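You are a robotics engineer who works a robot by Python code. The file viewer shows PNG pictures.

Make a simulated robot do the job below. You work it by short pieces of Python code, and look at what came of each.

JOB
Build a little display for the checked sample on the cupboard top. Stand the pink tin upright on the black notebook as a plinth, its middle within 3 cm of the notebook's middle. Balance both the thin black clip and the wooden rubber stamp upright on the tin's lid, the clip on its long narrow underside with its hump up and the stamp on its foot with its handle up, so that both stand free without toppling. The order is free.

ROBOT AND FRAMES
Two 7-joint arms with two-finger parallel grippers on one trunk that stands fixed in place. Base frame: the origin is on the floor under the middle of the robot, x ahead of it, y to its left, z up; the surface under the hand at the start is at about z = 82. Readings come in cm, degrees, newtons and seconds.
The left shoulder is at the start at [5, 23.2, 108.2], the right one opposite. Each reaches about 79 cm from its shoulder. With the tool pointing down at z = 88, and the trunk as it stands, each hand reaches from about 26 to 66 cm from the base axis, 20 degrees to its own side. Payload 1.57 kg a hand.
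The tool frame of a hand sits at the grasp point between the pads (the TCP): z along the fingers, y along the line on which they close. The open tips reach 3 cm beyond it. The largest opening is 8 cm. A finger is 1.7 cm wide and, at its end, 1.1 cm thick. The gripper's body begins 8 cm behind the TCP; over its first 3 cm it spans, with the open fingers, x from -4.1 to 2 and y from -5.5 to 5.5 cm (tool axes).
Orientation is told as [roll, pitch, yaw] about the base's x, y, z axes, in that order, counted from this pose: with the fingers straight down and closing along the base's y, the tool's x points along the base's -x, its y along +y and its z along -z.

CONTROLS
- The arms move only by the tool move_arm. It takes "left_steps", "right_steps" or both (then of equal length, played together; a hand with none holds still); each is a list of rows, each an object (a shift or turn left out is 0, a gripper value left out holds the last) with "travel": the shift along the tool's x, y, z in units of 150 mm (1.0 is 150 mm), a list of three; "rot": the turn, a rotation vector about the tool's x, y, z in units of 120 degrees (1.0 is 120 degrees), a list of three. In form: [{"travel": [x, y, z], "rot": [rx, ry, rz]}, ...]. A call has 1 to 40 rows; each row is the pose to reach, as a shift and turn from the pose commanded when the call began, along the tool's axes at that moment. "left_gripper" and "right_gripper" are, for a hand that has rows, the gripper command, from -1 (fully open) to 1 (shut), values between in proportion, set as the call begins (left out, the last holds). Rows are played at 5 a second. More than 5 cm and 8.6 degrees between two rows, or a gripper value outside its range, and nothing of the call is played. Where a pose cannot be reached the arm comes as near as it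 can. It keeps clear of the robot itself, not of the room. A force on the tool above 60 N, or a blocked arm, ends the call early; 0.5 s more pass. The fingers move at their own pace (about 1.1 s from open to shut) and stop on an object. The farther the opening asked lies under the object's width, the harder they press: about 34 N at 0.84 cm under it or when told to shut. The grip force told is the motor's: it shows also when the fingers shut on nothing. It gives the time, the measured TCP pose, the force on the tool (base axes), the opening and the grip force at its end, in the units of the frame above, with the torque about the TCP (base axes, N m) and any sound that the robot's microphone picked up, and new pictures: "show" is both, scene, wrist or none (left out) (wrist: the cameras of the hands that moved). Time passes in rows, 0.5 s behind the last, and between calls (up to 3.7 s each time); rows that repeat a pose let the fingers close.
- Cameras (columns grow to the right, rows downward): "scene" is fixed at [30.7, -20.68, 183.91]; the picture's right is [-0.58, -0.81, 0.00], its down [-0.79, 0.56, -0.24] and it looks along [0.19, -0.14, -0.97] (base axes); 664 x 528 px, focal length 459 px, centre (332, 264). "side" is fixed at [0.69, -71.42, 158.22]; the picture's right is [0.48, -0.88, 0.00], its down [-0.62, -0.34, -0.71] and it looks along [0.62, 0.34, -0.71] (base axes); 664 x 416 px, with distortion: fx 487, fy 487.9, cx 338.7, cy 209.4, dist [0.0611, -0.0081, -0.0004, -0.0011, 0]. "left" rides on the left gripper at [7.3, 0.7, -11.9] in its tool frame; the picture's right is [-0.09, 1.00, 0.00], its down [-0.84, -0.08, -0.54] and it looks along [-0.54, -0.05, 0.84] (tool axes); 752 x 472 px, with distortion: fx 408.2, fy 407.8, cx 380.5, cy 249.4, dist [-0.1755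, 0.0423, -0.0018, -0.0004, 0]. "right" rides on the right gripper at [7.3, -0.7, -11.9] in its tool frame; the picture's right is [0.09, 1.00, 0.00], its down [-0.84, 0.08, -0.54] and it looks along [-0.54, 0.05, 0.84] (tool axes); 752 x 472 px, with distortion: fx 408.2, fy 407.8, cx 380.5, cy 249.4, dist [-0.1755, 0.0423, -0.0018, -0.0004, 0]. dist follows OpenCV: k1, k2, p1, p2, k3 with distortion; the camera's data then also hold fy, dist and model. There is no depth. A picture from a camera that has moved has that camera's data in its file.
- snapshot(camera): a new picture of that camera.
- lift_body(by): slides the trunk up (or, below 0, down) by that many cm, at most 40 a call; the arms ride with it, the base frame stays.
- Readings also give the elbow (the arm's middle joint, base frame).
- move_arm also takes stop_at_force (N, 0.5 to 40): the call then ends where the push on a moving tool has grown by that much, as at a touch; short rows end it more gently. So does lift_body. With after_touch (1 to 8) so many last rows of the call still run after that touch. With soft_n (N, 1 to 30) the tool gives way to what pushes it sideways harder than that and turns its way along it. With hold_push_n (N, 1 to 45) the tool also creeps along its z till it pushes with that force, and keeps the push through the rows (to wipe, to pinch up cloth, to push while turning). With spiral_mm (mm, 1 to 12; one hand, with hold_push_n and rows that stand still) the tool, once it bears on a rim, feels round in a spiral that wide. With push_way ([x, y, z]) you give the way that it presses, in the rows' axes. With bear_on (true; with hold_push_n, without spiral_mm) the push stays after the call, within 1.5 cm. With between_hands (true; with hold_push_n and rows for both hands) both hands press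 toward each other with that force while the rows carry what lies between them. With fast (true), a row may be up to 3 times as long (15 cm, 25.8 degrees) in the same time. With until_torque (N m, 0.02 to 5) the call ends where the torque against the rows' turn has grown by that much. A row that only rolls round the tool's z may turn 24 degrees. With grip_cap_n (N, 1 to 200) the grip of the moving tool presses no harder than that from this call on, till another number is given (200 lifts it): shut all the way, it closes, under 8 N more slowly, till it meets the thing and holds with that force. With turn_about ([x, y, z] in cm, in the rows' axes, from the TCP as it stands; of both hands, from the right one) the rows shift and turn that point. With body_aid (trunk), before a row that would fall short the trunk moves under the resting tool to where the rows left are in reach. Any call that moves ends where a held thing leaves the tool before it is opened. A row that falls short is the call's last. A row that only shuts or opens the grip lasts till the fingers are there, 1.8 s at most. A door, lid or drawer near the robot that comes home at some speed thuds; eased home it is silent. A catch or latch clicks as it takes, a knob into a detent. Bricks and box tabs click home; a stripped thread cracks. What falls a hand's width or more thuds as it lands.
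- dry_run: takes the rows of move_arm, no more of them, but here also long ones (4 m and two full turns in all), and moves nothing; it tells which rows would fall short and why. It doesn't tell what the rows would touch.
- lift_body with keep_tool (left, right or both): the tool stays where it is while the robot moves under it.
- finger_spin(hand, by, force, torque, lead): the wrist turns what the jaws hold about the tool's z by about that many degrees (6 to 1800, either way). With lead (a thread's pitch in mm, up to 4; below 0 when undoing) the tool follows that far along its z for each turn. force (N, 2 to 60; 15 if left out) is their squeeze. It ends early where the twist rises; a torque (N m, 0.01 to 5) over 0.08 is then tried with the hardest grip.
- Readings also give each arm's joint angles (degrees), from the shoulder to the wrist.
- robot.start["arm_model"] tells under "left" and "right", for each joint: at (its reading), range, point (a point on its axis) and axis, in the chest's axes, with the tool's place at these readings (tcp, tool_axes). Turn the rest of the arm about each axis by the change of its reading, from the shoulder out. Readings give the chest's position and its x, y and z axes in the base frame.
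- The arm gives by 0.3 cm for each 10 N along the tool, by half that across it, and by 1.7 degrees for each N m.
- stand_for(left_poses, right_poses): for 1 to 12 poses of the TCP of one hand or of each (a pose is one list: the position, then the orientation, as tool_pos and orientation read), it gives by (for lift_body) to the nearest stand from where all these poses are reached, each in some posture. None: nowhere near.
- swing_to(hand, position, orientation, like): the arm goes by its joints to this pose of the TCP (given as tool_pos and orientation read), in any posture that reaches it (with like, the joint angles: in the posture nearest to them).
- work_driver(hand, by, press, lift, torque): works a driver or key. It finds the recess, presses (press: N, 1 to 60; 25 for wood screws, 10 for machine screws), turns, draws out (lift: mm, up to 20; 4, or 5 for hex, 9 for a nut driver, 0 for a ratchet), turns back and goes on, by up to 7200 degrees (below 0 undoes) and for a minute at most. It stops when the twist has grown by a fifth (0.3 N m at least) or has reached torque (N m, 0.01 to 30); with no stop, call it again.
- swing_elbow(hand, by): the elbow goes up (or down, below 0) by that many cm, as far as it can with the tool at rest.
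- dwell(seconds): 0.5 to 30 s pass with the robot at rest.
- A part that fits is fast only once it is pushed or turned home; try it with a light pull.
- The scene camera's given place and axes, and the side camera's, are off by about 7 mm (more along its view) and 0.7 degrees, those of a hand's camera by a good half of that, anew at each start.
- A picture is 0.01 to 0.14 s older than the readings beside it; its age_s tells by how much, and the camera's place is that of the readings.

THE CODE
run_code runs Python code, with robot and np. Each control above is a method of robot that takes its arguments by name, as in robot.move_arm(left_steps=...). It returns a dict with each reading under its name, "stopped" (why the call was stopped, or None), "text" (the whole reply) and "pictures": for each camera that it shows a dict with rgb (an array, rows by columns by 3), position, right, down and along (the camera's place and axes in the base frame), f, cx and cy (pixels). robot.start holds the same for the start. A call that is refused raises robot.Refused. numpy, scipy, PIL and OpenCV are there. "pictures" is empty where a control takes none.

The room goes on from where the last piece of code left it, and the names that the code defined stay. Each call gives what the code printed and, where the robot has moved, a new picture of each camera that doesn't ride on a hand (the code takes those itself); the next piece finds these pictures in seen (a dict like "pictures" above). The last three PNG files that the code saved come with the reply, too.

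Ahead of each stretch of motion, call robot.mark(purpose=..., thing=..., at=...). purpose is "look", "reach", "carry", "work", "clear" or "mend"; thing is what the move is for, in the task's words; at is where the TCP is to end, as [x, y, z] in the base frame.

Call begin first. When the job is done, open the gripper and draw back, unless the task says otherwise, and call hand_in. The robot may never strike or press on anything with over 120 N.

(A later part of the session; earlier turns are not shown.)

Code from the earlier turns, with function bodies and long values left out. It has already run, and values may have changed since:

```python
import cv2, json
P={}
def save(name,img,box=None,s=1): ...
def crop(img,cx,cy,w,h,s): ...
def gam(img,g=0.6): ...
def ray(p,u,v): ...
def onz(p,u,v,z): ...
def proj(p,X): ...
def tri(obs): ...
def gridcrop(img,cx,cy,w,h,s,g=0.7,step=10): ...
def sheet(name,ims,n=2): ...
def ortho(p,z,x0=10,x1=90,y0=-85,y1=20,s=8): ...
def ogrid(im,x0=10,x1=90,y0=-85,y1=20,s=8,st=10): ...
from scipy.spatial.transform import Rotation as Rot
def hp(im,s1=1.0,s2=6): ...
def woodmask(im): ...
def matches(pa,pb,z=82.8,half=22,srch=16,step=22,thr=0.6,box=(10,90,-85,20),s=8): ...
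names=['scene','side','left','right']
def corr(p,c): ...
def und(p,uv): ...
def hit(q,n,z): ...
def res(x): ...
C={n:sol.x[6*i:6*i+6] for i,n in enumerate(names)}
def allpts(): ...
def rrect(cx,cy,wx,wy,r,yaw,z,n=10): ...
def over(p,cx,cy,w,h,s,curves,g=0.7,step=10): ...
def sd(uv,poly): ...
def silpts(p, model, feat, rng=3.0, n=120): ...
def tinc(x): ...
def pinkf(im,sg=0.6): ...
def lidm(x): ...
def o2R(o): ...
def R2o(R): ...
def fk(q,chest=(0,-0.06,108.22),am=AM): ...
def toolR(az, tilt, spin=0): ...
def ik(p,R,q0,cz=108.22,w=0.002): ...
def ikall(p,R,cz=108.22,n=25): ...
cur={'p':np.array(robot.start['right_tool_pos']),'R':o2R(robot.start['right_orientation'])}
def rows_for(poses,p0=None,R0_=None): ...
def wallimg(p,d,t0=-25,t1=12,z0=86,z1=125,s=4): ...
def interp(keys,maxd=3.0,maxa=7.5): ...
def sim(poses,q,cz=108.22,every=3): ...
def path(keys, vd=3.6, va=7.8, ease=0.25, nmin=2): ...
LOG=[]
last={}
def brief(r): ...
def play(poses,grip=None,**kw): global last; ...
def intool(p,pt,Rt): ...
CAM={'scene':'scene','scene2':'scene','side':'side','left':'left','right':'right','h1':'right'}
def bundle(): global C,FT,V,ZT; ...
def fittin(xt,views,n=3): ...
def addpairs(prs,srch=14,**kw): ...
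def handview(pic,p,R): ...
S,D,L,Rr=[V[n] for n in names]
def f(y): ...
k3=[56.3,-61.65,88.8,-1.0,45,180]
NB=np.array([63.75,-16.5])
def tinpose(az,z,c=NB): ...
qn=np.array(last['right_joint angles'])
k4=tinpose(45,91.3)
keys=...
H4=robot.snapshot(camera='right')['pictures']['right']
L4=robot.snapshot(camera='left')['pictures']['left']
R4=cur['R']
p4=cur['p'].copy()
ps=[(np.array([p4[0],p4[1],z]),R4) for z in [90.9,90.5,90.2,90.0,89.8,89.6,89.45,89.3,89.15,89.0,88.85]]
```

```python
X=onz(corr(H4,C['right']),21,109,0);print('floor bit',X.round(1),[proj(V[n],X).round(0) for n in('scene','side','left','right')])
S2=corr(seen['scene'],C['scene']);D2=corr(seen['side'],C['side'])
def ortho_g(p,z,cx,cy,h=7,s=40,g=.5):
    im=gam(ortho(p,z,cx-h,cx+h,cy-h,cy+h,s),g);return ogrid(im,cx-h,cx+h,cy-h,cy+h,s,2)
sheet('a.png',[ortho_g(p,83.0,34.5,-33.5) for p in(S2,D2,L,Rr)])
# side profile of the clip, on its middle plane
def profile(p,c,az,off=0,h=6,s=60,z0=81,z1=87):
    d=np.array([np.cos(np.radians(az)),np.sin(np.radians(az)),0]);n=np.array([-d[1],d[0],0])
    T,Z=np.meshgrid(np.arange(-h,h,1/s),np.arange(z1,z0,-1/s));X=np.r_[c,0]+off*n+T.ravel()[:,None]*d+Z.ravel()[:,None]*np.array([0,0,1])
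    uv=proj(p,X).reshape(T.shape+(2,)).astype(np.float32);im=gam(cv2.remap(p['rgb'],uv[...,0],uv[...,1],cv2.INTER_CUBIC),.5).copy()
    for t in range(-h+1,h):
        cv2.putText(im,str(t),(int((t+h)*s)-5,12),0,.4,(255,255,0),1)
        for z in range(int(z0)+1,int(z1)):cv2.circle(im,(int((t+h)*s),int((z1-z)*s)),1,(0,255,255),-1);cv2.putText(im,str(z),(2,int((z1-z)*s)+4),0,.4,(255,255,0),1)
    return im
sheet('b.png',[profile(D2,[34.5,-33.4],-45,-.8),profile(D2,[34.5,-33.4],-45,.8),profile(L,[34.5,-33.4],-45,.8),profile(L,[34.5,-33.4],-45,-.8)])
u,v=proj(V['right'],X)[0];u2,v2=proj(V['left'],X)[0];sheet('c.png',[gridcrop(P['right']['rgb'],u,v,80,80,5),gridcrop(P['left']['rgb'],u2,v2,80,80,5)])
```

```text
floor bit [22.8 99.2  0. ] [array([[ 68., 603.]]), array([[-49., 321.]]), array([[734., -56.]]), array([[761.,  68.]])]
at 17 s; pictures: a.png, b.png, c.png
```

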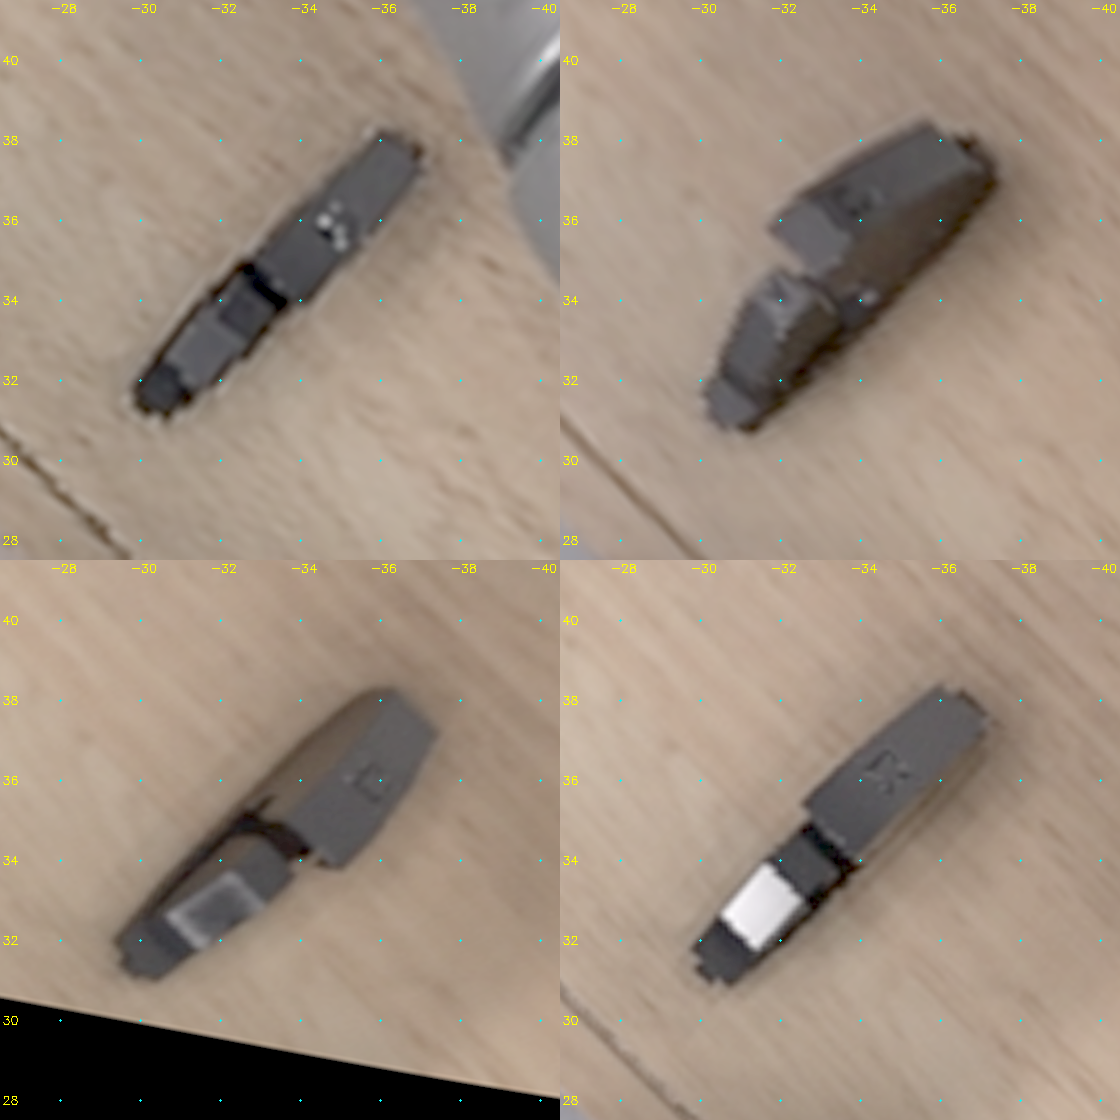

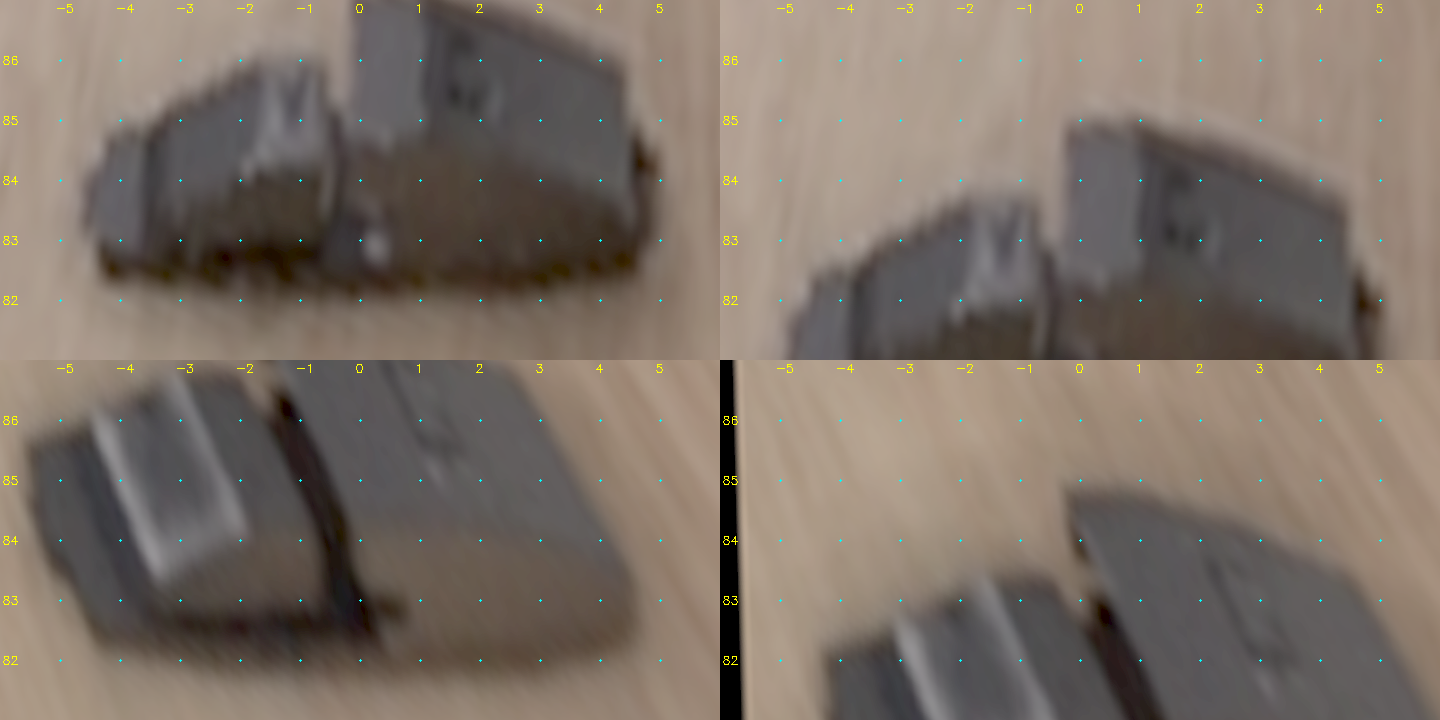

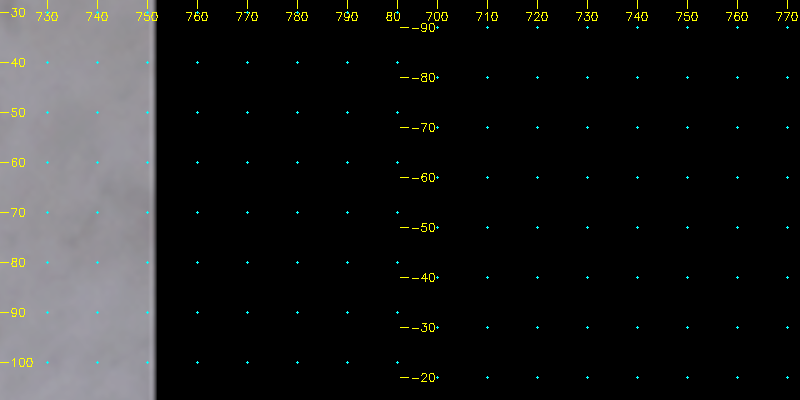

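```python
qn=np.array(last['right_joint angles'])
kret=[57.6,-22.5,96.5,45,45,180]
q1=qn
for p,R in path([[62.34,-17.9,90,45,45,180],[59,-21.2,91.2,45,45,180],kret]):q1,e=ik(p,R,q1,108.22,.01)
print(q1.round(0),e)
kc=[33.0,-32.0,91.3,-45,20,180]
for qg in ([83,77,-91,137,-121,94,108],[55,85,-65,137,-121,94,108],[30,95,-45,137,-121,94,108]):
    q2,e=ik(np.array(kc[:3]),toolR(*kc[3:]),np.array(qg,float),108.22,.002);print('goal',q2.round(0),round(e,2),fk(q2)[2][3].round(0))
    for s in np.linspace(0,1,7):
        p,R,J=fk(q1+(q2-q1)*s);print('   ',p.round(0),R[:,2].round(2),'el',J[3].round(0),'wr',J[5].round(0),'cam',(p+R@[7.3,-.7,-11.9]).round(0))
    print(' then to the lid')
    sim(path([kc,[42,-29,100,-45,20,180],[62,-17,102,-45,20,180],[62,-17,98,-45,20,180]]),q2,every=4)
    sim(path([kc,[42,-29,100,-20,20,180],[62,-17,102,45,20,180],[62,-17,98,45,20,180]]),q2,every=6)
```

```text
[-50. 134.  36.  91. -35.  28. -37.] 0.0005780875170046931
goal [  91.   77.  -84.  140. -103.  101.  106.] 0.0 [ 14. -52. 109.]
    [ 58. -22.  96.] [ 0.5   0.5  -0.71] el [ 22. -44. 121.] wr [ 47. -33. 111.] cam [ 55. -24. 110.]
    [ 51. -34.  98.] [ 0.46  0.32 -0.83] el [ 14. -47. 123.] wr [ 41. -40. 115.] cam [ 51. -35. 111.]
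    [ 43. -40.  95.] [ 0.36  0.24 -0.9 ] el [  8. -50. 120.] wr [ 35. -45. 114.] cam [ 45. -42. 109.]
    [ 37. -40.  92.] [ 0.23  0.23 -0.95] el [  4. -52. 115.] wr [ 32. -44. 112.] cam [ 41. -44. 104.]
    [ 33. -36.  89.] [ 0.13  0.18 -0.98] el [  5. -53. 110.] wr [ 31. -40. 110.] cam [ 38. -42. 101.]
    [ 32. -33.  89.] [ 0.11  0.02 -0.99] el [  9. -53. 108.] wr [ 30. -34. 110.] cam [ 37. -37. 101.]
    [ 33. -32.  91.] [ 0.24 -0.24 -0.94] el [ 14. -52. 109.] wr [ 28. -27. 111.] cam [ 35. -33. 105.]
 then to the lid
0 [ 34. -32.  92.] [  92.   75.  -83.  138. -102.  102.  106.] 0.0 el [ 14. -51. 109.] wr [ 29. -27. 112.]
4 [ 43. -29. 100.] [101.  56. -79. 114. -96. 110. 100.] 0.0 el [ 23. -47. 112.] wr [ 38. -24. 120.]
8 [ 54. -22. 101.] [ 102.   32.  -83.   81. -103.  106.   91.] 0.01 el [ 30. -37. 114.] wr [ 49. -17. 121.]
12 [ 62. -17.  99.] [ 100.   12.  -86.   50. -107.   98.   80.] 0.0 el [ 34. -28. 113.] wr [ 57. -12. 119.]
13 [ 62. -17.  98.] [  99.   13.  -86.   51. -107.   97.   81.] 0.0 el [ 34. -28. 113.] wr [ 57. -12. 118.]
0 [ 34. -32.  92.] [  92.   76.  -83.  139. -102.  101.  103.] 0.0 el [ 14. -51. 109.] wr [ 29. -27. 112.]
6 [ 47. -26. 101.] [ 99.  56. -77. 108. -95.  97.  55.] 0.0 el [ 23. -47. 111.] wr [ 40. -26. 121.]
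12 [ 60. -18. 102.] [ 98.  29. -76.  63. -90.  89.  -5.] 0.01 el [ 31. -36. 112.] wr [ 55. -23. 122.]
15 [ 62. -17.  98.] [ 94.  26. -76.  57. -91.  86. -14.] 0.0 el [ 32. -34. 111.] wr [ 57. -22. 118.]
goal [  67.   75.  -58.  140. -106.  107.  105.] 0.0 [ 14. -51. 106.]
    [ 58. -22.  96.] [ 0.5   0.5  -0.71] el [ 22. -44. 121.] wr [ 47. -33. 111.] cam [ 55. -24. 110.]
    [ 51. -32.  97.] [ 0.43  0.35 -0.83] el [ 15. -47. 122.] wr [ 42. -39. 114.] cam [ 51. -33. 111.]
    [ 43. -37.  95.] [ 0.31  0.26 -0.91] el [  9. -50. 120.] wr [ 36. -43. 114.] cam [ 46. -40. 108.]
    [ 37. -38.  92.] [ 0.19  0.21 -0.96] el [  6. -52. 115.] wr [ 33. -43. 112.] cam [ 42. -42. 104.]
    [ 33. -37.  89.] [ 0.09  0.13 -0.99] el [  6. -53. 110.] wr [ 31. -39. 110.] cam [ 39. -41. 101.]
    [ 32. -34.  89.] [ 0.1  -0.03 -0.99] el [  9. -52. 107.] wr [ 30. -33. 110.] cam [ 37. -37. 101.]
    [ 33. -32.  91.] [ 0.24 -0.24 -0.94] el [ 14. -51. 106.] wr [ 28. -27. 111.] cam [ 35. -33. 105.]
 then to the lid
0 [ 34. -32.  92.] [  69.   73.  -57.  138. -104.  109.  104.] 0.0 el [ 15. -51. 106.] wr [ 29. -27. 112.]
4 [ 43. -29. 100.] [  92.   54.  -68.  114. -100.  115.   99.] 0.0 el [ 24. -46. 110.] wr [ 38. -24. 120.]
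8 [ 54. -22. 101.] [  96.   31.  -74.   81. -109.  111.   89.] 0.01 el [ 31. -37. 112.] wr [ 49. -17. 121.]
12 [ 62. -17.  99.] [  96.   12.  -78.   50. -114.  101.   79.] 0.0 el [ 34. -28. 112.] wr [ 57. -12. 119.]
13 [ 62. -17.  98.] [  95.   13.  -78.   51. -114.  100.   80.] 0.0 el [ 34. -28. 111.] wr [ 57. -12. 118.]
0 [ 34. -32.  92.] [  69.   73.  -57.  139. -105.  108.  102.] 0.0 el [ 15. -51. 106.] wr [ 29. -27. 112.]
6 [ 47. -26. 101.] [  83.   52.  -56.  108. -103.  107.   53.] 0.0 el [ 24. -46. 107.] wr [ 40. -26. 121.]
12 [ 60. -18. 102.] [  90.   26.  -60.   63. -103.   97.   -6.] 0.01 el [ 32. -35. 109.] wr [ 55. -23. 122.]
15 [ 62. -17.  98.] [  87.   24.  -61.   57. -103.   92.  -15.] 0.0 el [ 33. -33. 108.] wr [ 57. -22. 118.]
goal [  51.   71.  -41.  140. -108.  113.  103.] 0.0 [ 14. -51. 103.]
    [ 58. -22.  96.] [ 0.5   0.5  -0.71] el [ 22. -44. 121.] wr [ 47. -33. 111.] cam [ 55. -24. 110.]
    [ 50. -31.  96.] [ 0.41  0.37 -0.84] el [ 16. -47. 121.] wr [ 42. -39. 114.] cam [ 51. -32. 110.]
    [ 43. -36.  94.] [ 0.28  0.28 -0.92] el [ 10. -50. 119.] wr [ 37. -42. 113.] cam [ 46. -38. 107.]
    [ 37. -37.  91.] [ 0.15  0.21 -0.97] el [  7. -52. 114.] wr [ 33. -42. 112.] cam [ 42. -41. 104.]
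    [ 33. -36.  89.] [ 0.07  0.11 -0.99] el [  7. -53. 109.] wr [ 32. -39. 110.] cam [ 39. -40. 101.]
    [ 32. -34.  89.] [ 0.09 -0.05 -0.99] el [  9. -52. 105.] wr [ 30. -33. 110.] cam [ 37. -37. 101.]
    [ 33. -32.  91.] [ 0.24 -0.24 -0.94] el [ 14. -51. 103.] wr [ 28. -27. 111.] cam [ 35. -33. 105.]
 then to the lid
0 [ 34. -32.  92.] [  54.   69.  -41.  138. -107.  115.  102.] 0.0 el [ 16. -50. 103.] wr [ 29. -27. 112.]
4 [ 43. -29. 100.] [  92.   54.  -68.  114. -100.  115.   99.] 0.0 el [ 24. -46. 110.] wr [ 38. -24. 120.]
8 [ 54. -22. 101.] [  96.   31.  -74.   81. -109.  111.   89.] 0.01 el [ 31. -37. 112.] wr [ 49. -17. 121.]
12 [ 62. -17.  99.] [  96.   12.  -78.   50. -114.  101.   79.] 0.0 el [ 34. -28. 112.] wr [ 57. -12. 119.]
13 [ 62. -17.  98.] [  95.   13.  -78.   51. -114.  100.   80.] 0.0 el [ 34. -28. 111.] wr [ 57. -12. 118.]
0 [ 34. -32.  92.] [  54.   69.  -40.  139. -107.  114.  100.] 0.0 el [ 15. -50. 103.] wr [ 29. -27. 112.]
6 [ 47. -26. 101.] [  80.   51.  -52.  108. -105.  110.   52.] 0.0 el [ 25. -45. 106.] wr [ 40. -26. 121.]
12 [ 60. -18. 102.] [  89.   26.  -57.   63. -105.   98.   -7.] 0.01 el [ 32. -35. 109.] wr [ 55. -23. 122.]
15 [ 62. -17.  98.] [  86.   23.  -58.   57. -105.   94.  -15.] 0.0 el [ 33. -33. 107.] wr [ 57. -22. 118.]
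at 17 s; pictures: none, as the robot has not moved
```

```python
cur['p']=np.array([p4[0],p4[1],90.0]);cur['R']=R4
robot.mark(purpose='clear',thing='pink tin',at=kret[:3])
r=play([(cur['p'],cur['R'])],grip=-1)
if r['right_width']>7.9:
    ps=path([[*cur['p'],45,45,180],[59.2,-21.05,91.3,45,45,180],kret],vd=2.6)
    r=play(ps)
P['h5']=H5=robot.snapshot(camera='right')['pictures']['right'];CAM['h5']='right';P['l5']=L5=robot.snapshot(camera='left')['pictures']['left']
save('a.png',np.vstack([H5['rgb'],L5['rgb']]),None,1.5)
```

```text
{'stopped': None, 'time_s': 17.6, 'left_tool_pos': [40.83, -4.15, 117.1], 'right_tool_pos': [62.25, -17.92, 90.02], 'right_orientation': [-0.2, 44.9, -135.2], 'right_force': [-0.5, 0.5, -0.2], 'right_ft_torque': [0.0, -0.01, 0.04], 'right_width': 7.98, 'right_grasp_force': 0.0, 'right_joint angles': [-66.8, 144.1, 43.2, 79.2, -32.5, 22.8, -39.7], 'right_elbow': [28.31, -39.75, 116.62], 'chest position': [-0.09, 0.07, 108.27]}
err [-0.09 -0.01  0.02] [ 0.03  0.17 -0.06]
{'stopped': None, 'time_s': 19.3, 'left_tool_pos': [40.82, -4.15, 117.1], 'right_tool_pos': [57.48, -22.43, 96.5], 'right_orientation': [-0.2, 44.9, -135.3], 'right_force': [-0.8, -0.1, -0.8], 'right_ft_torque': [0.0, -0.04, -0.01], 'right_width': 7.98, 'right_grasp_force': 0.2, 'right_joint angles': [-50.0, 133.7, 36.0, 91.6, -35.1, 28.2, -37.1], 'right_elbow': [22.12, -43.64, 120.99], 'chest position': [-0.09, 0.07, 108.27]}
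err [-0.12  0.07 -0.  ] [ 0.03  0.17 -0.16]
at 19 s; pictures: scene, side, a.png
```

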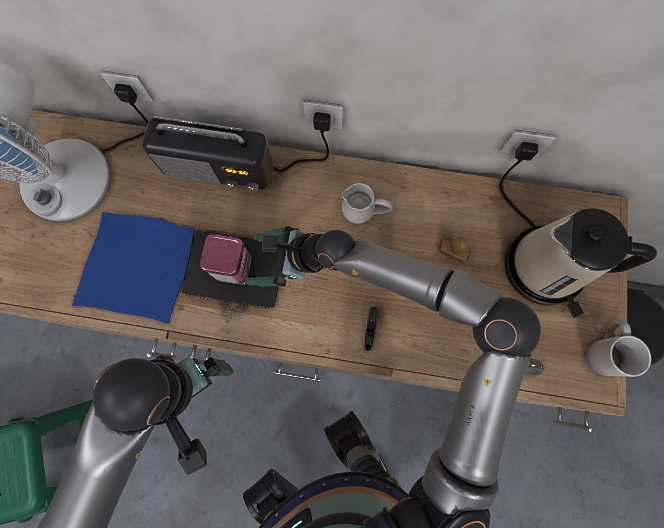

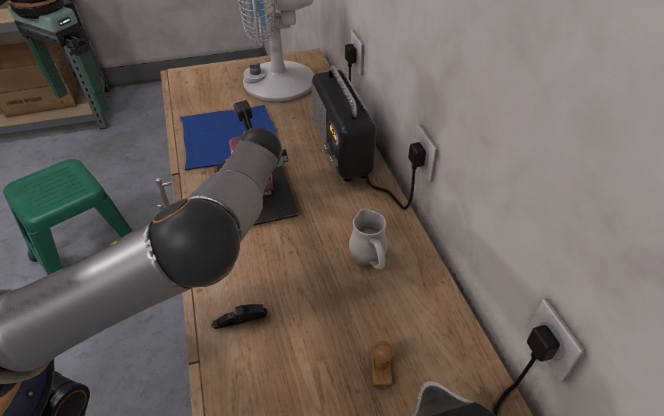

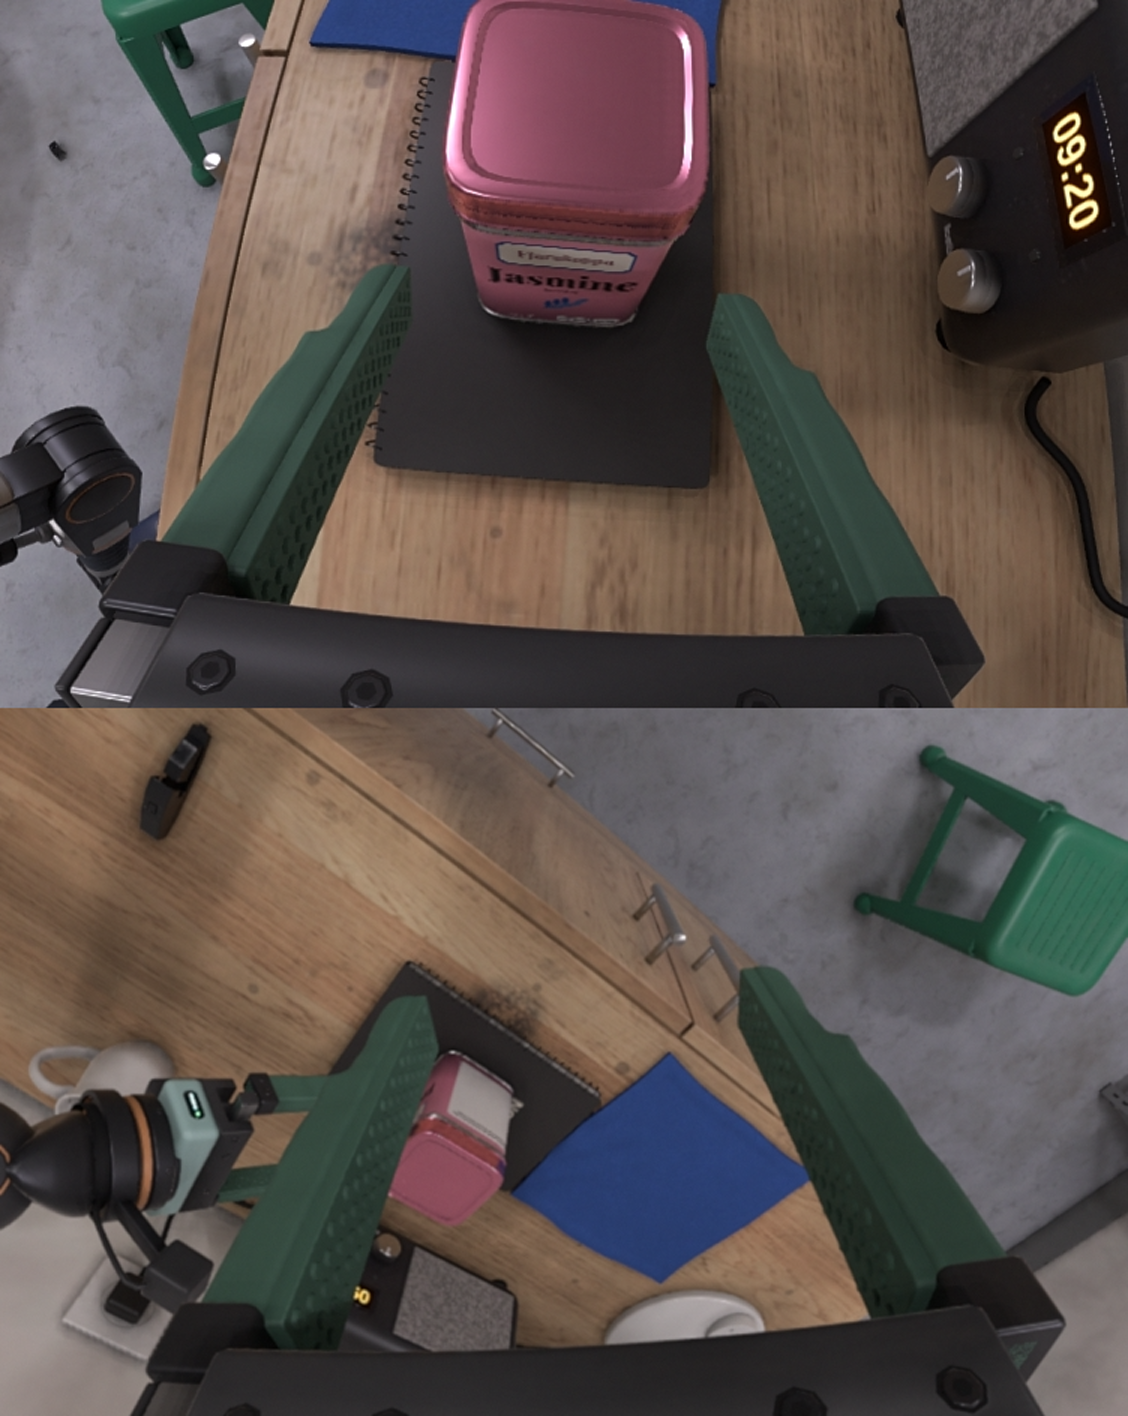

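```python
S5=corr(seen['scene'],C['scene'])
kc=[34.2,-33.2,94.5,-45,20,180]
q1=np.array(last['right_joint angles'])
q2,e=ik(np.array(kc[:3]),toolR(*kc[3:]),np.array([88,77,-88,137,-105,97,106.]),108.27,.002);print(q2.round(0),e)
zs=[]
for s in np.linspace(0,1,9):
    p,R,J=fk(q1+(q2-q1)*s);zs.append(p[2]);print('   ',p.round(1),'el',J[3].round(0))
assert e<.05 and min(zs)>90.5
robot.mark(purpose='reach',thing='thin black clip',at=[34.45,-33.45,85.6])
r=robot.swing_to(hand='right',position=kc[:3],orientation=[float(a) for a in R2o(toolR(*kc[3:]))],like=[float(a) for a in q2]);last=r;LOG.append(r);brief(r)
cur['p']=np.array(kc[:3]);cur['R']=toolR(*kc[3:])
print(np.degrees(Rot.from_matrix(o2R(r['right_orientation'])@cur['R'].T).as_rotvec()).round(2))
P['h6']=H6=robot.snapshot(camera='right')['pictures']['right'];CAM['h6']='right';save('a.png',gam(H6['rgb'],.7),None,2)
```

```text
[ 96.  77. -82. 136. -98. 103. 101.] 0.00018416525249792483
    [ 57.5 -22.6  96.4] el [ 22. -44. 121.]
    [ 52.8 -31.4  98.2] el [ 16. -46. 123.]
    [ 47.  -37.6  98.2] el [ 10. -49. 122.]
    [ 41.5 -40.3  96.5] el [  6. -51. 119.]
    [ 37.3 -40.   94. ] el [  4. -52. 115.]
    [ 34.9 -37.9  92. ] el [  4. -53. 112.]
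    [ 33.7 -35.4  91.2] el [  6. -53. 109.]
    [ 33.6 -33.6  91.9] el [ 10. -52. 108.]
    [ 34.2 -33.2  94.4] el [ 13. -52. 109.]
{'stopped': None, 'time_s': 24.8, 'left_tool_pos': [40.96, -4.01, 117.3], 'right_tool_pos': [34.31, -33.23, 94.57], 'right_orientation': [-0.2, 20.0, 134.9], 'right_force': [0.4, 0.4, 0.3], 'right_ft_torque': [-0.01, 0.02, 0.0], 'right_width': 7.98, 'right_grasp_force': 0.1, 'right_joint angles': [88.3, 77.1, -74.6, 136.5, -100.2, 104.1, 101.1], 'right_elbow': [13.42, -51.48, 109.29], 'chest position': [0.03, -0.01, 108.89]}
[ 0.13 -0.13 -0.03]
at 25 s; pictures: scene, side, a.png
```

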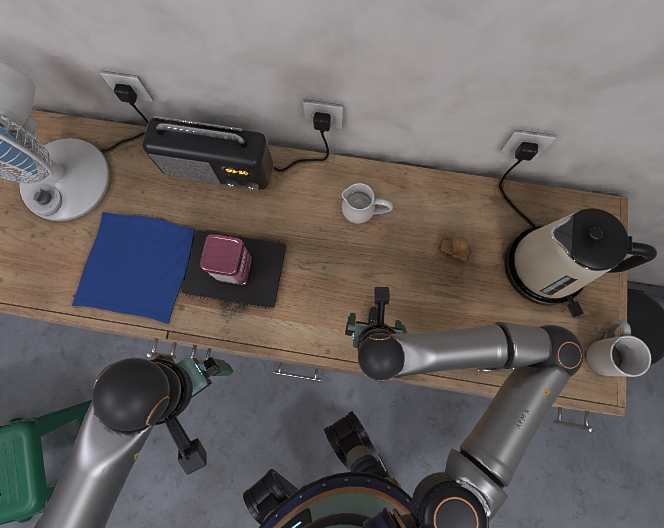

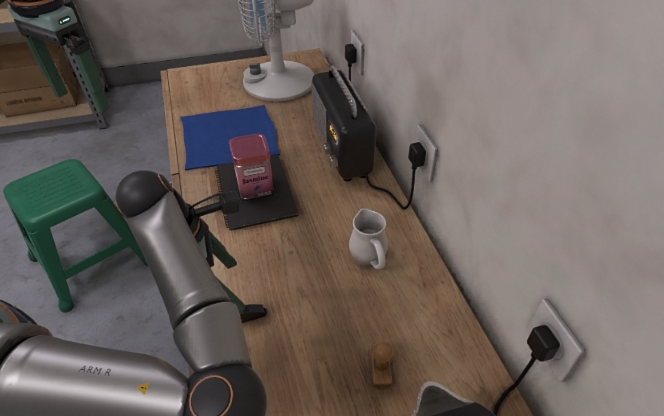

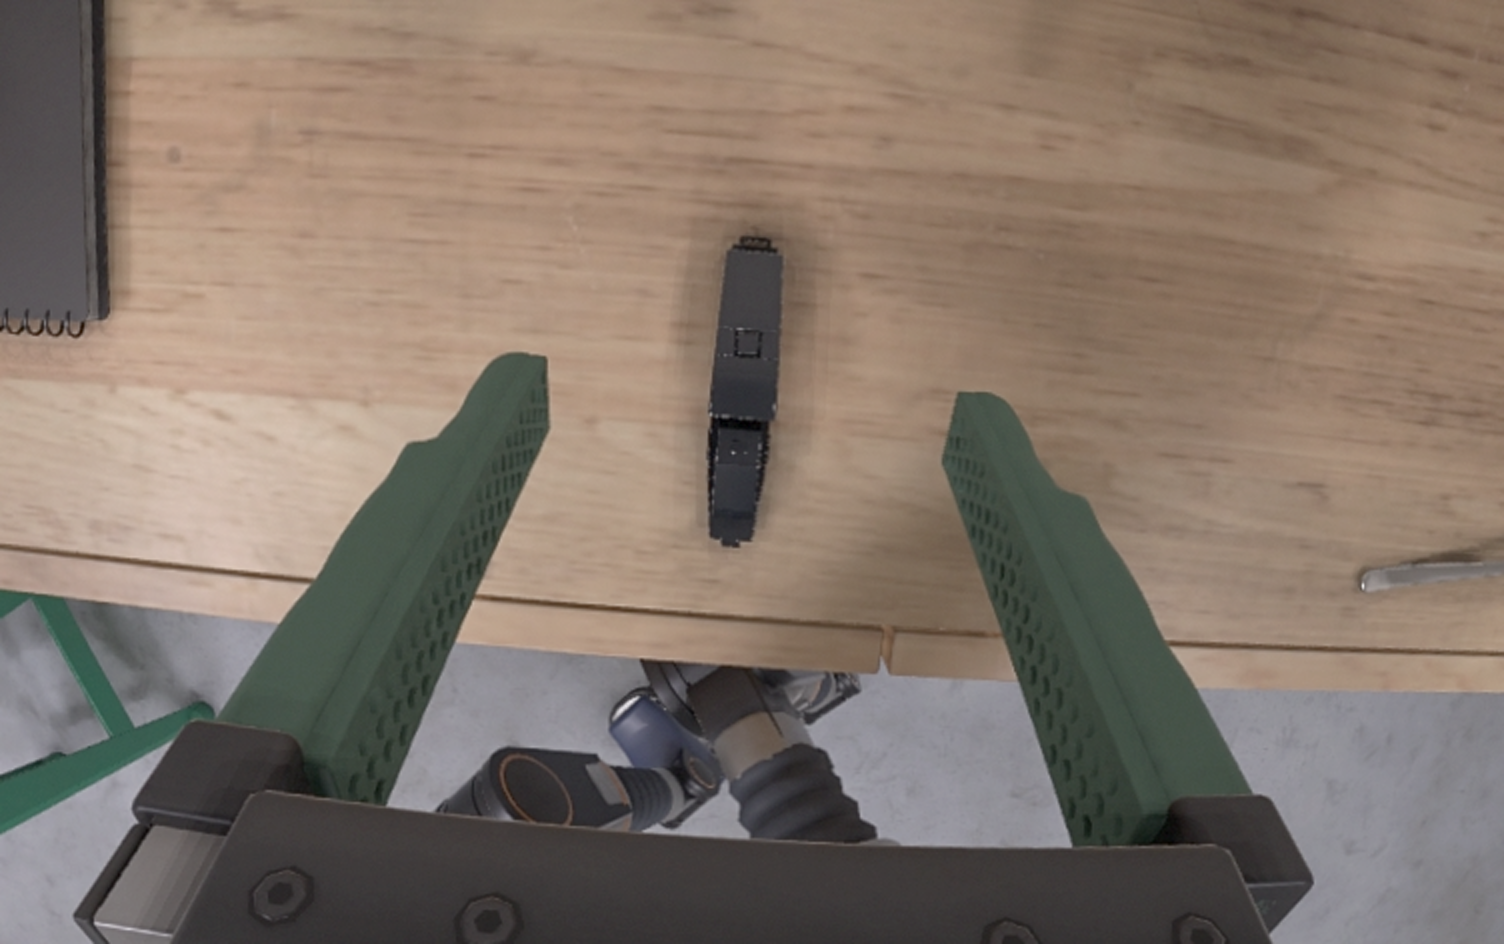

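```python
P['scene6']=seen['scene'];CAM['scene6']='scene';P['side6']=seen['side'];CAM['side6']='side'
addpairs([('h6','right'),('h6','scene2'),('h6','left'),('h6','side'),('h5','scene'),('h5','side'),('h5','h6')],step=20,thr=.55)
bundle();S,D,L,Rr=[V[n] for n in names]
h6=V['h6'];print('logo',tri([(S,372,320),(D,246.5,308.5),(L,101.5,66.5),(Rr,362.5,109),(h6,374,171.5)]))
# clip edges row by row
def clipedges(p,vs,u0,u1):
    g=cv2.cvtColor(p['rgb'],cv2.COLOR_RGB2GRAY).astype(float);r_=p['rgb'][...,0].astype(float);out=[]
    for v in vs:
        row=r_[v,u0:u1];th=(np.median(np.sort(row)[:8])+np.median(np.sort(row)[-12:]))/2;idx=np.where(row<th)[0];a,b=idx[0],idx[-1]
        out.append((v,u0+a-(th-row[a])/(row[a-1]-row[a]),u0+b+(th-row[b])/(row[b+1]-row[b])))
    return out
d=np.array([.7071,-.7071,0]);n_=np.array([.7071,.7071,0]);c0=np.array([34.5,-33.5,0])
for (v,a,b),z in zip(clipedges(h6,[128,140,155,170,185,200,220,235,250,265],345,402),[83.6,83.9,84.2,84.5,84.6,84.6,82.8,82.8,82.8,82.8]):
    A=onz(h6,a,v,z);B=onz(h6,b,v,z);m=(A+B)/2-c0;print(v,'t',(m@d).round(2),'off',(m@n_).round(2),'w',((A-B)@n_).round(2))
print('ends',((onz(h6,377.5,118.5,82.8)-c0)@d).round(2),((onz(h6,365,273,82.6)-c0)@d).round(2))
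xl=np.array([63.75,-16.5,7.6,7.6,1.6,45,94.6])
xl=fittin(xl,[(V['scene6'],lambda e:e[:,0]<228,3),(V['side6'],lambda e:e[:,1]<160,3),(V['h5'],lambda e:(e[:,1]<130)&(e[:,1]>4),8),(corr(L5,C['left']),lambda e:(e[:,1]>300)&(e[:,0]>268),4)])
def lidc(x): return [rrect(x[0],x[1],x[2],x[3],x[4],x[5],x[6]),rrect(x[0],x[1],6,6,.9,x[5],x[6]-.1),rrect(x[0],x[1],7.4,7.4,x[4],x[5],83.25)]
sheet('a.png',[over(V['scene6'],226,260,70,70,8,lidc(xl)),over(V['side6'],252,165,70,70,8,lidc(xl)),over(V['h5'],385,105,280,280,2,lidc(xl),step=20),over(corr(L5,C['left']),300,290,140,140,4,lidc(xl),step=20)])
```

```text
h6 right 22 [-0.12 -0.13  0.  ]
h6 scene2 48 [-0.01 -0.11  0.  ]
h6 left 20 [ 0.01 -0.04  0.  ]
h6 side 28 [ 0.   -0.07  0.  ]
h5 scene 16 [-0.06 -0.11  0.  ]
h5 side 13 [-0.09 -0.13  0.  ]
h5 h6 few
[[-0.06 -0.02  0.08  0.24 -0.1   0.23]
 [ 0.38  0.35  0.31 -0.04  0.09  0.22]
 [-0.3  -0.05  0.57 -0.44 -0.08 -0.13]
 [ 0.24 -0.05  0.29 -0.06  0.08 -0.19]] ZT 81.92 0.09 [0.79 2.85] {'right': array([ 0.06,  0.04, -0.  , -0.04,  0.05,  0.06]), 'h1': array([-0.12,  0.08,  0.  ,  0.06, -0.09, -0.01]), 'h2': array([ 0.08, -0.02,  0.  ,  0.01,  0.05, -0.04]), 'h5': array([ 0.03,  0.02,  0.05, -0.07,  0.01, -0.03]), 'h6': array([ 0.04, -0.01, -0.07, -0.02,  0.02, -0.01])}
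finger px [ 0.2 -0.3 -0.  -0.4 -0.3  0.  -0.4  0.1] 0.76
logo (array([ 35.79, -34.58,  84.59]), [0.07, 0.11, 0.11, 0.03, 0.07])
128 t 4.25 off 0.15 w 1.7
140 t 3.54 off 0.13 w 1.79
155 t 2.67 off 0.14 w 1.82
170 t 1.82 off 0.14 w 1.82
185 t 0.97 off 0.13 w 1.91
200 t 0.11 off 0.12 w 1.94
220 t -1.33 off 0.14 w 1.93
235 t -2.29 off 0.12 w 1.85
250 t -3.26 off 0.12 w 1.68
265 t -4.25 off 0.11 w 1.46
ends 4.87 -4.84
[ 63.76 -16.45   7.65   7.54   1.49  45.1   94.68] 1.03
at 25 s; pictures: a.png
```

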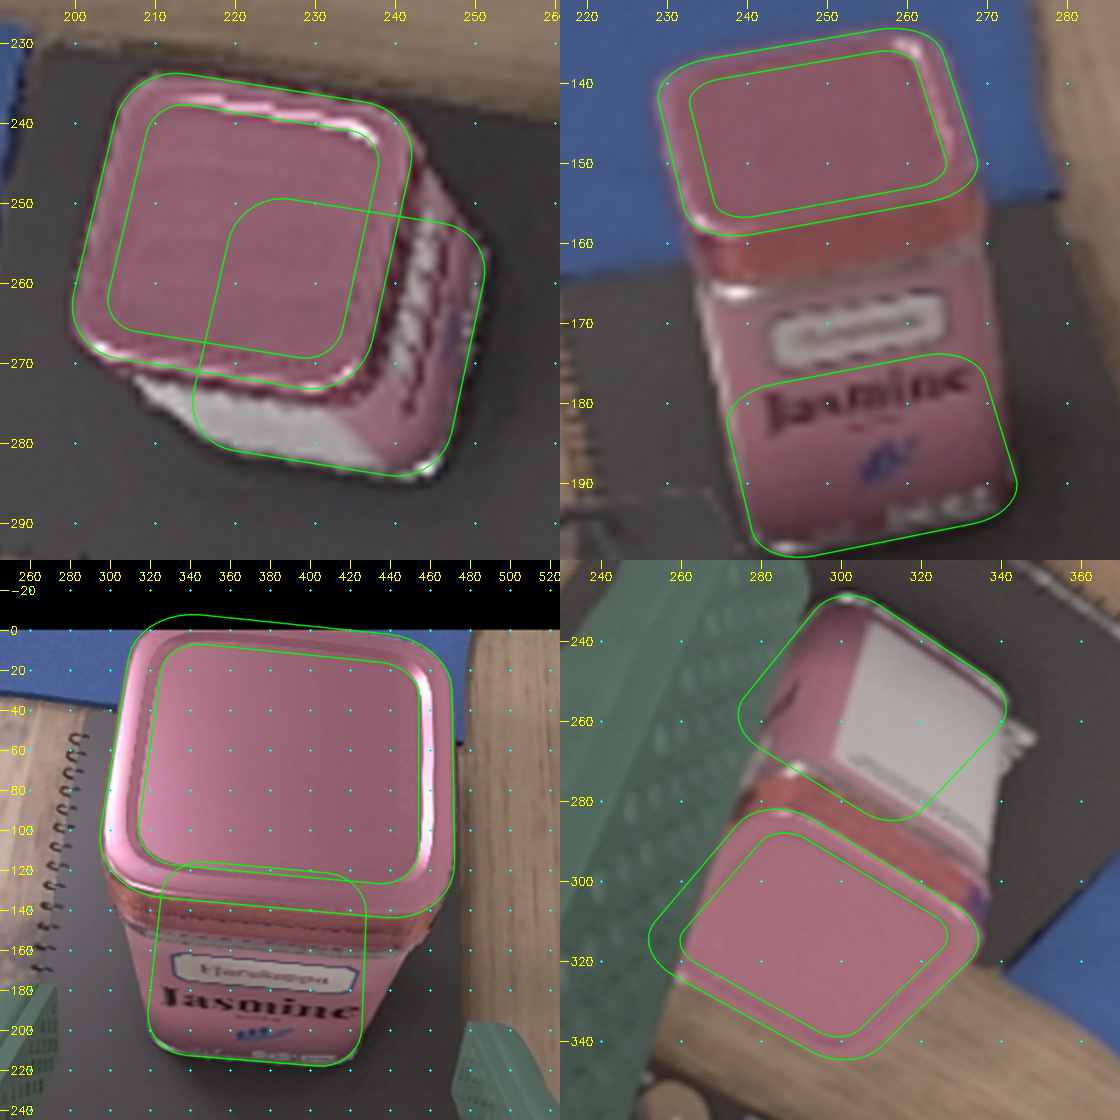

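```python
kg=[34.53,-33.41,85.5,-45.1,20,180]
ps=path([kc,[34.4,-33.3,88.5,-45.1,20,180],kg],vd=2.2)
print(robot.dry_run(right_steps=rows_for(ps))['text'])
r=play(ps,grip=0.05)
H7=robot.snapshot(camera='right')['pictures']['right'];save('a.png',gam(H7['rgb'],.7),None,2)
```

```text
every row is in reach
{'stopped': None, 'time_s': 26.4, 'left_tool_pos': [40.82, -4.07, 117.19], 'right_tool_pos': [34.49, -33.36, 85.44], 'right_orientation': [0.2, 19.9, 135.1], 'right_force': [-0.2, 0.3, -0.7], 'right_ft_torque': [0.01, 0.02, 0.01], 'right_width': 3.78, 'right_grasp_force': 0.1, 'right_joint angles': [74.7, 77.5, -83.0, 136.3, -117.3, 92.0, 104.1], 'right_elbow': [13.18, -51.65, 106.83], 'chest position': [0.02, 0.0, 108.87]}
err [-0.04  0.05 -0.06] [-0.06  0.2   0.13]
at 26 s; pictures: scene, side, a.png
```

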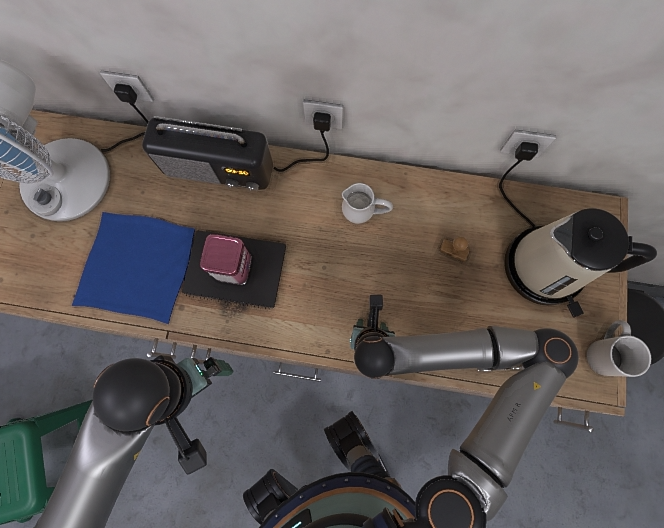

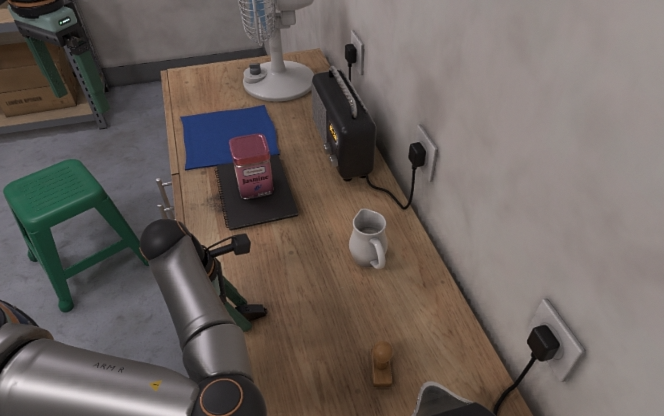

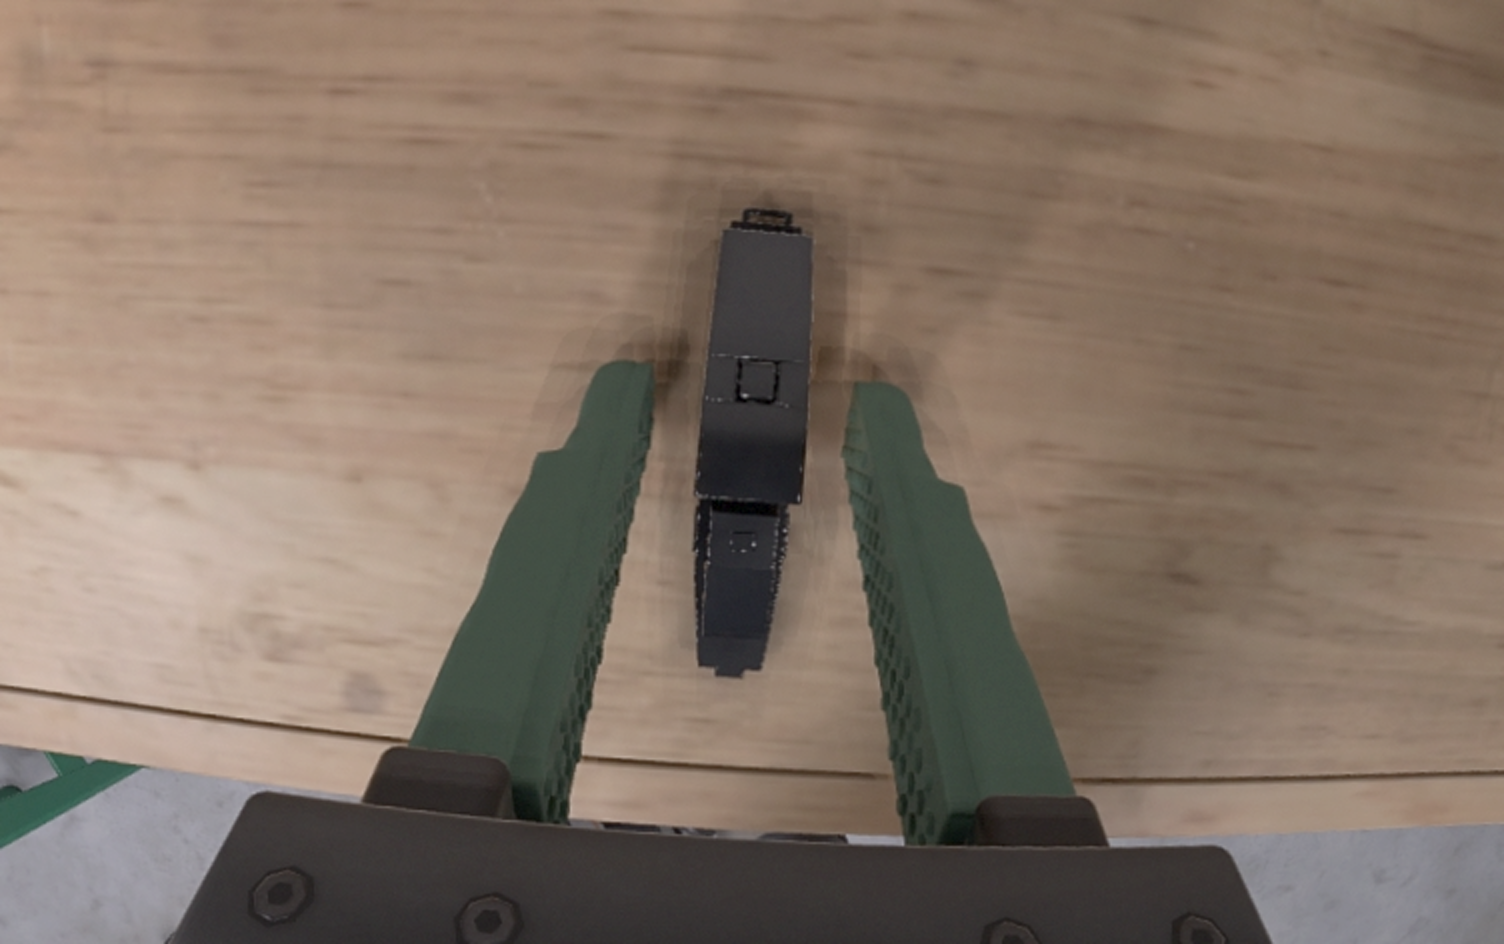

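```python
r=play([(cur['p'],cur['R'])],grip=1,grip_cap_n=12)
H8=robot.snapshot(camera='right')['pictures']['right'];save('a.png',gam(H8['rgb'],.7),None,2)
kp=[62.17,-15.14,99.5,45.1,20,180]
ps=path([kg,[35,-33.1,89.5,-44,20,180],[42,-29,98.5,-20,20,180],[55,-20,103,25,20,180],[61.7,-15.5,101.6,44,20,180],kp],vd=3.4)
print(len(ps),robot.dry_run(right_steps=rows_for(ps))['text'])
```

```text
{'stopped': None, 'time_s': 28.3, 'left_tool_pos': [40.82, -4.07, 117.19], 'right_tool_pos': [34.5, -33.35, 85.45], 'right_orientation': [0.2, 19.9, 135.1], 'right_force': [-0.6, 0.2, -0.1], 'right_ft_torque': [0.03, -0.02, -0.01], 'right_width': 1.91, 'right_grasp_force': 9.7, 'right_joint angles': [74.7, 77.5, -83.0, 136.3, -117.3, 92.0, 104.1], 'right_elbow': [13.18, -51.65, 106.83], 'chest position': [0.02, 0.0, 108.87]}
err [-0.03  0.06 -0.05] [-0.06  0.2   0.13]
16 every row is in reach
at 28 s; pictures: scene, side, a.png
```

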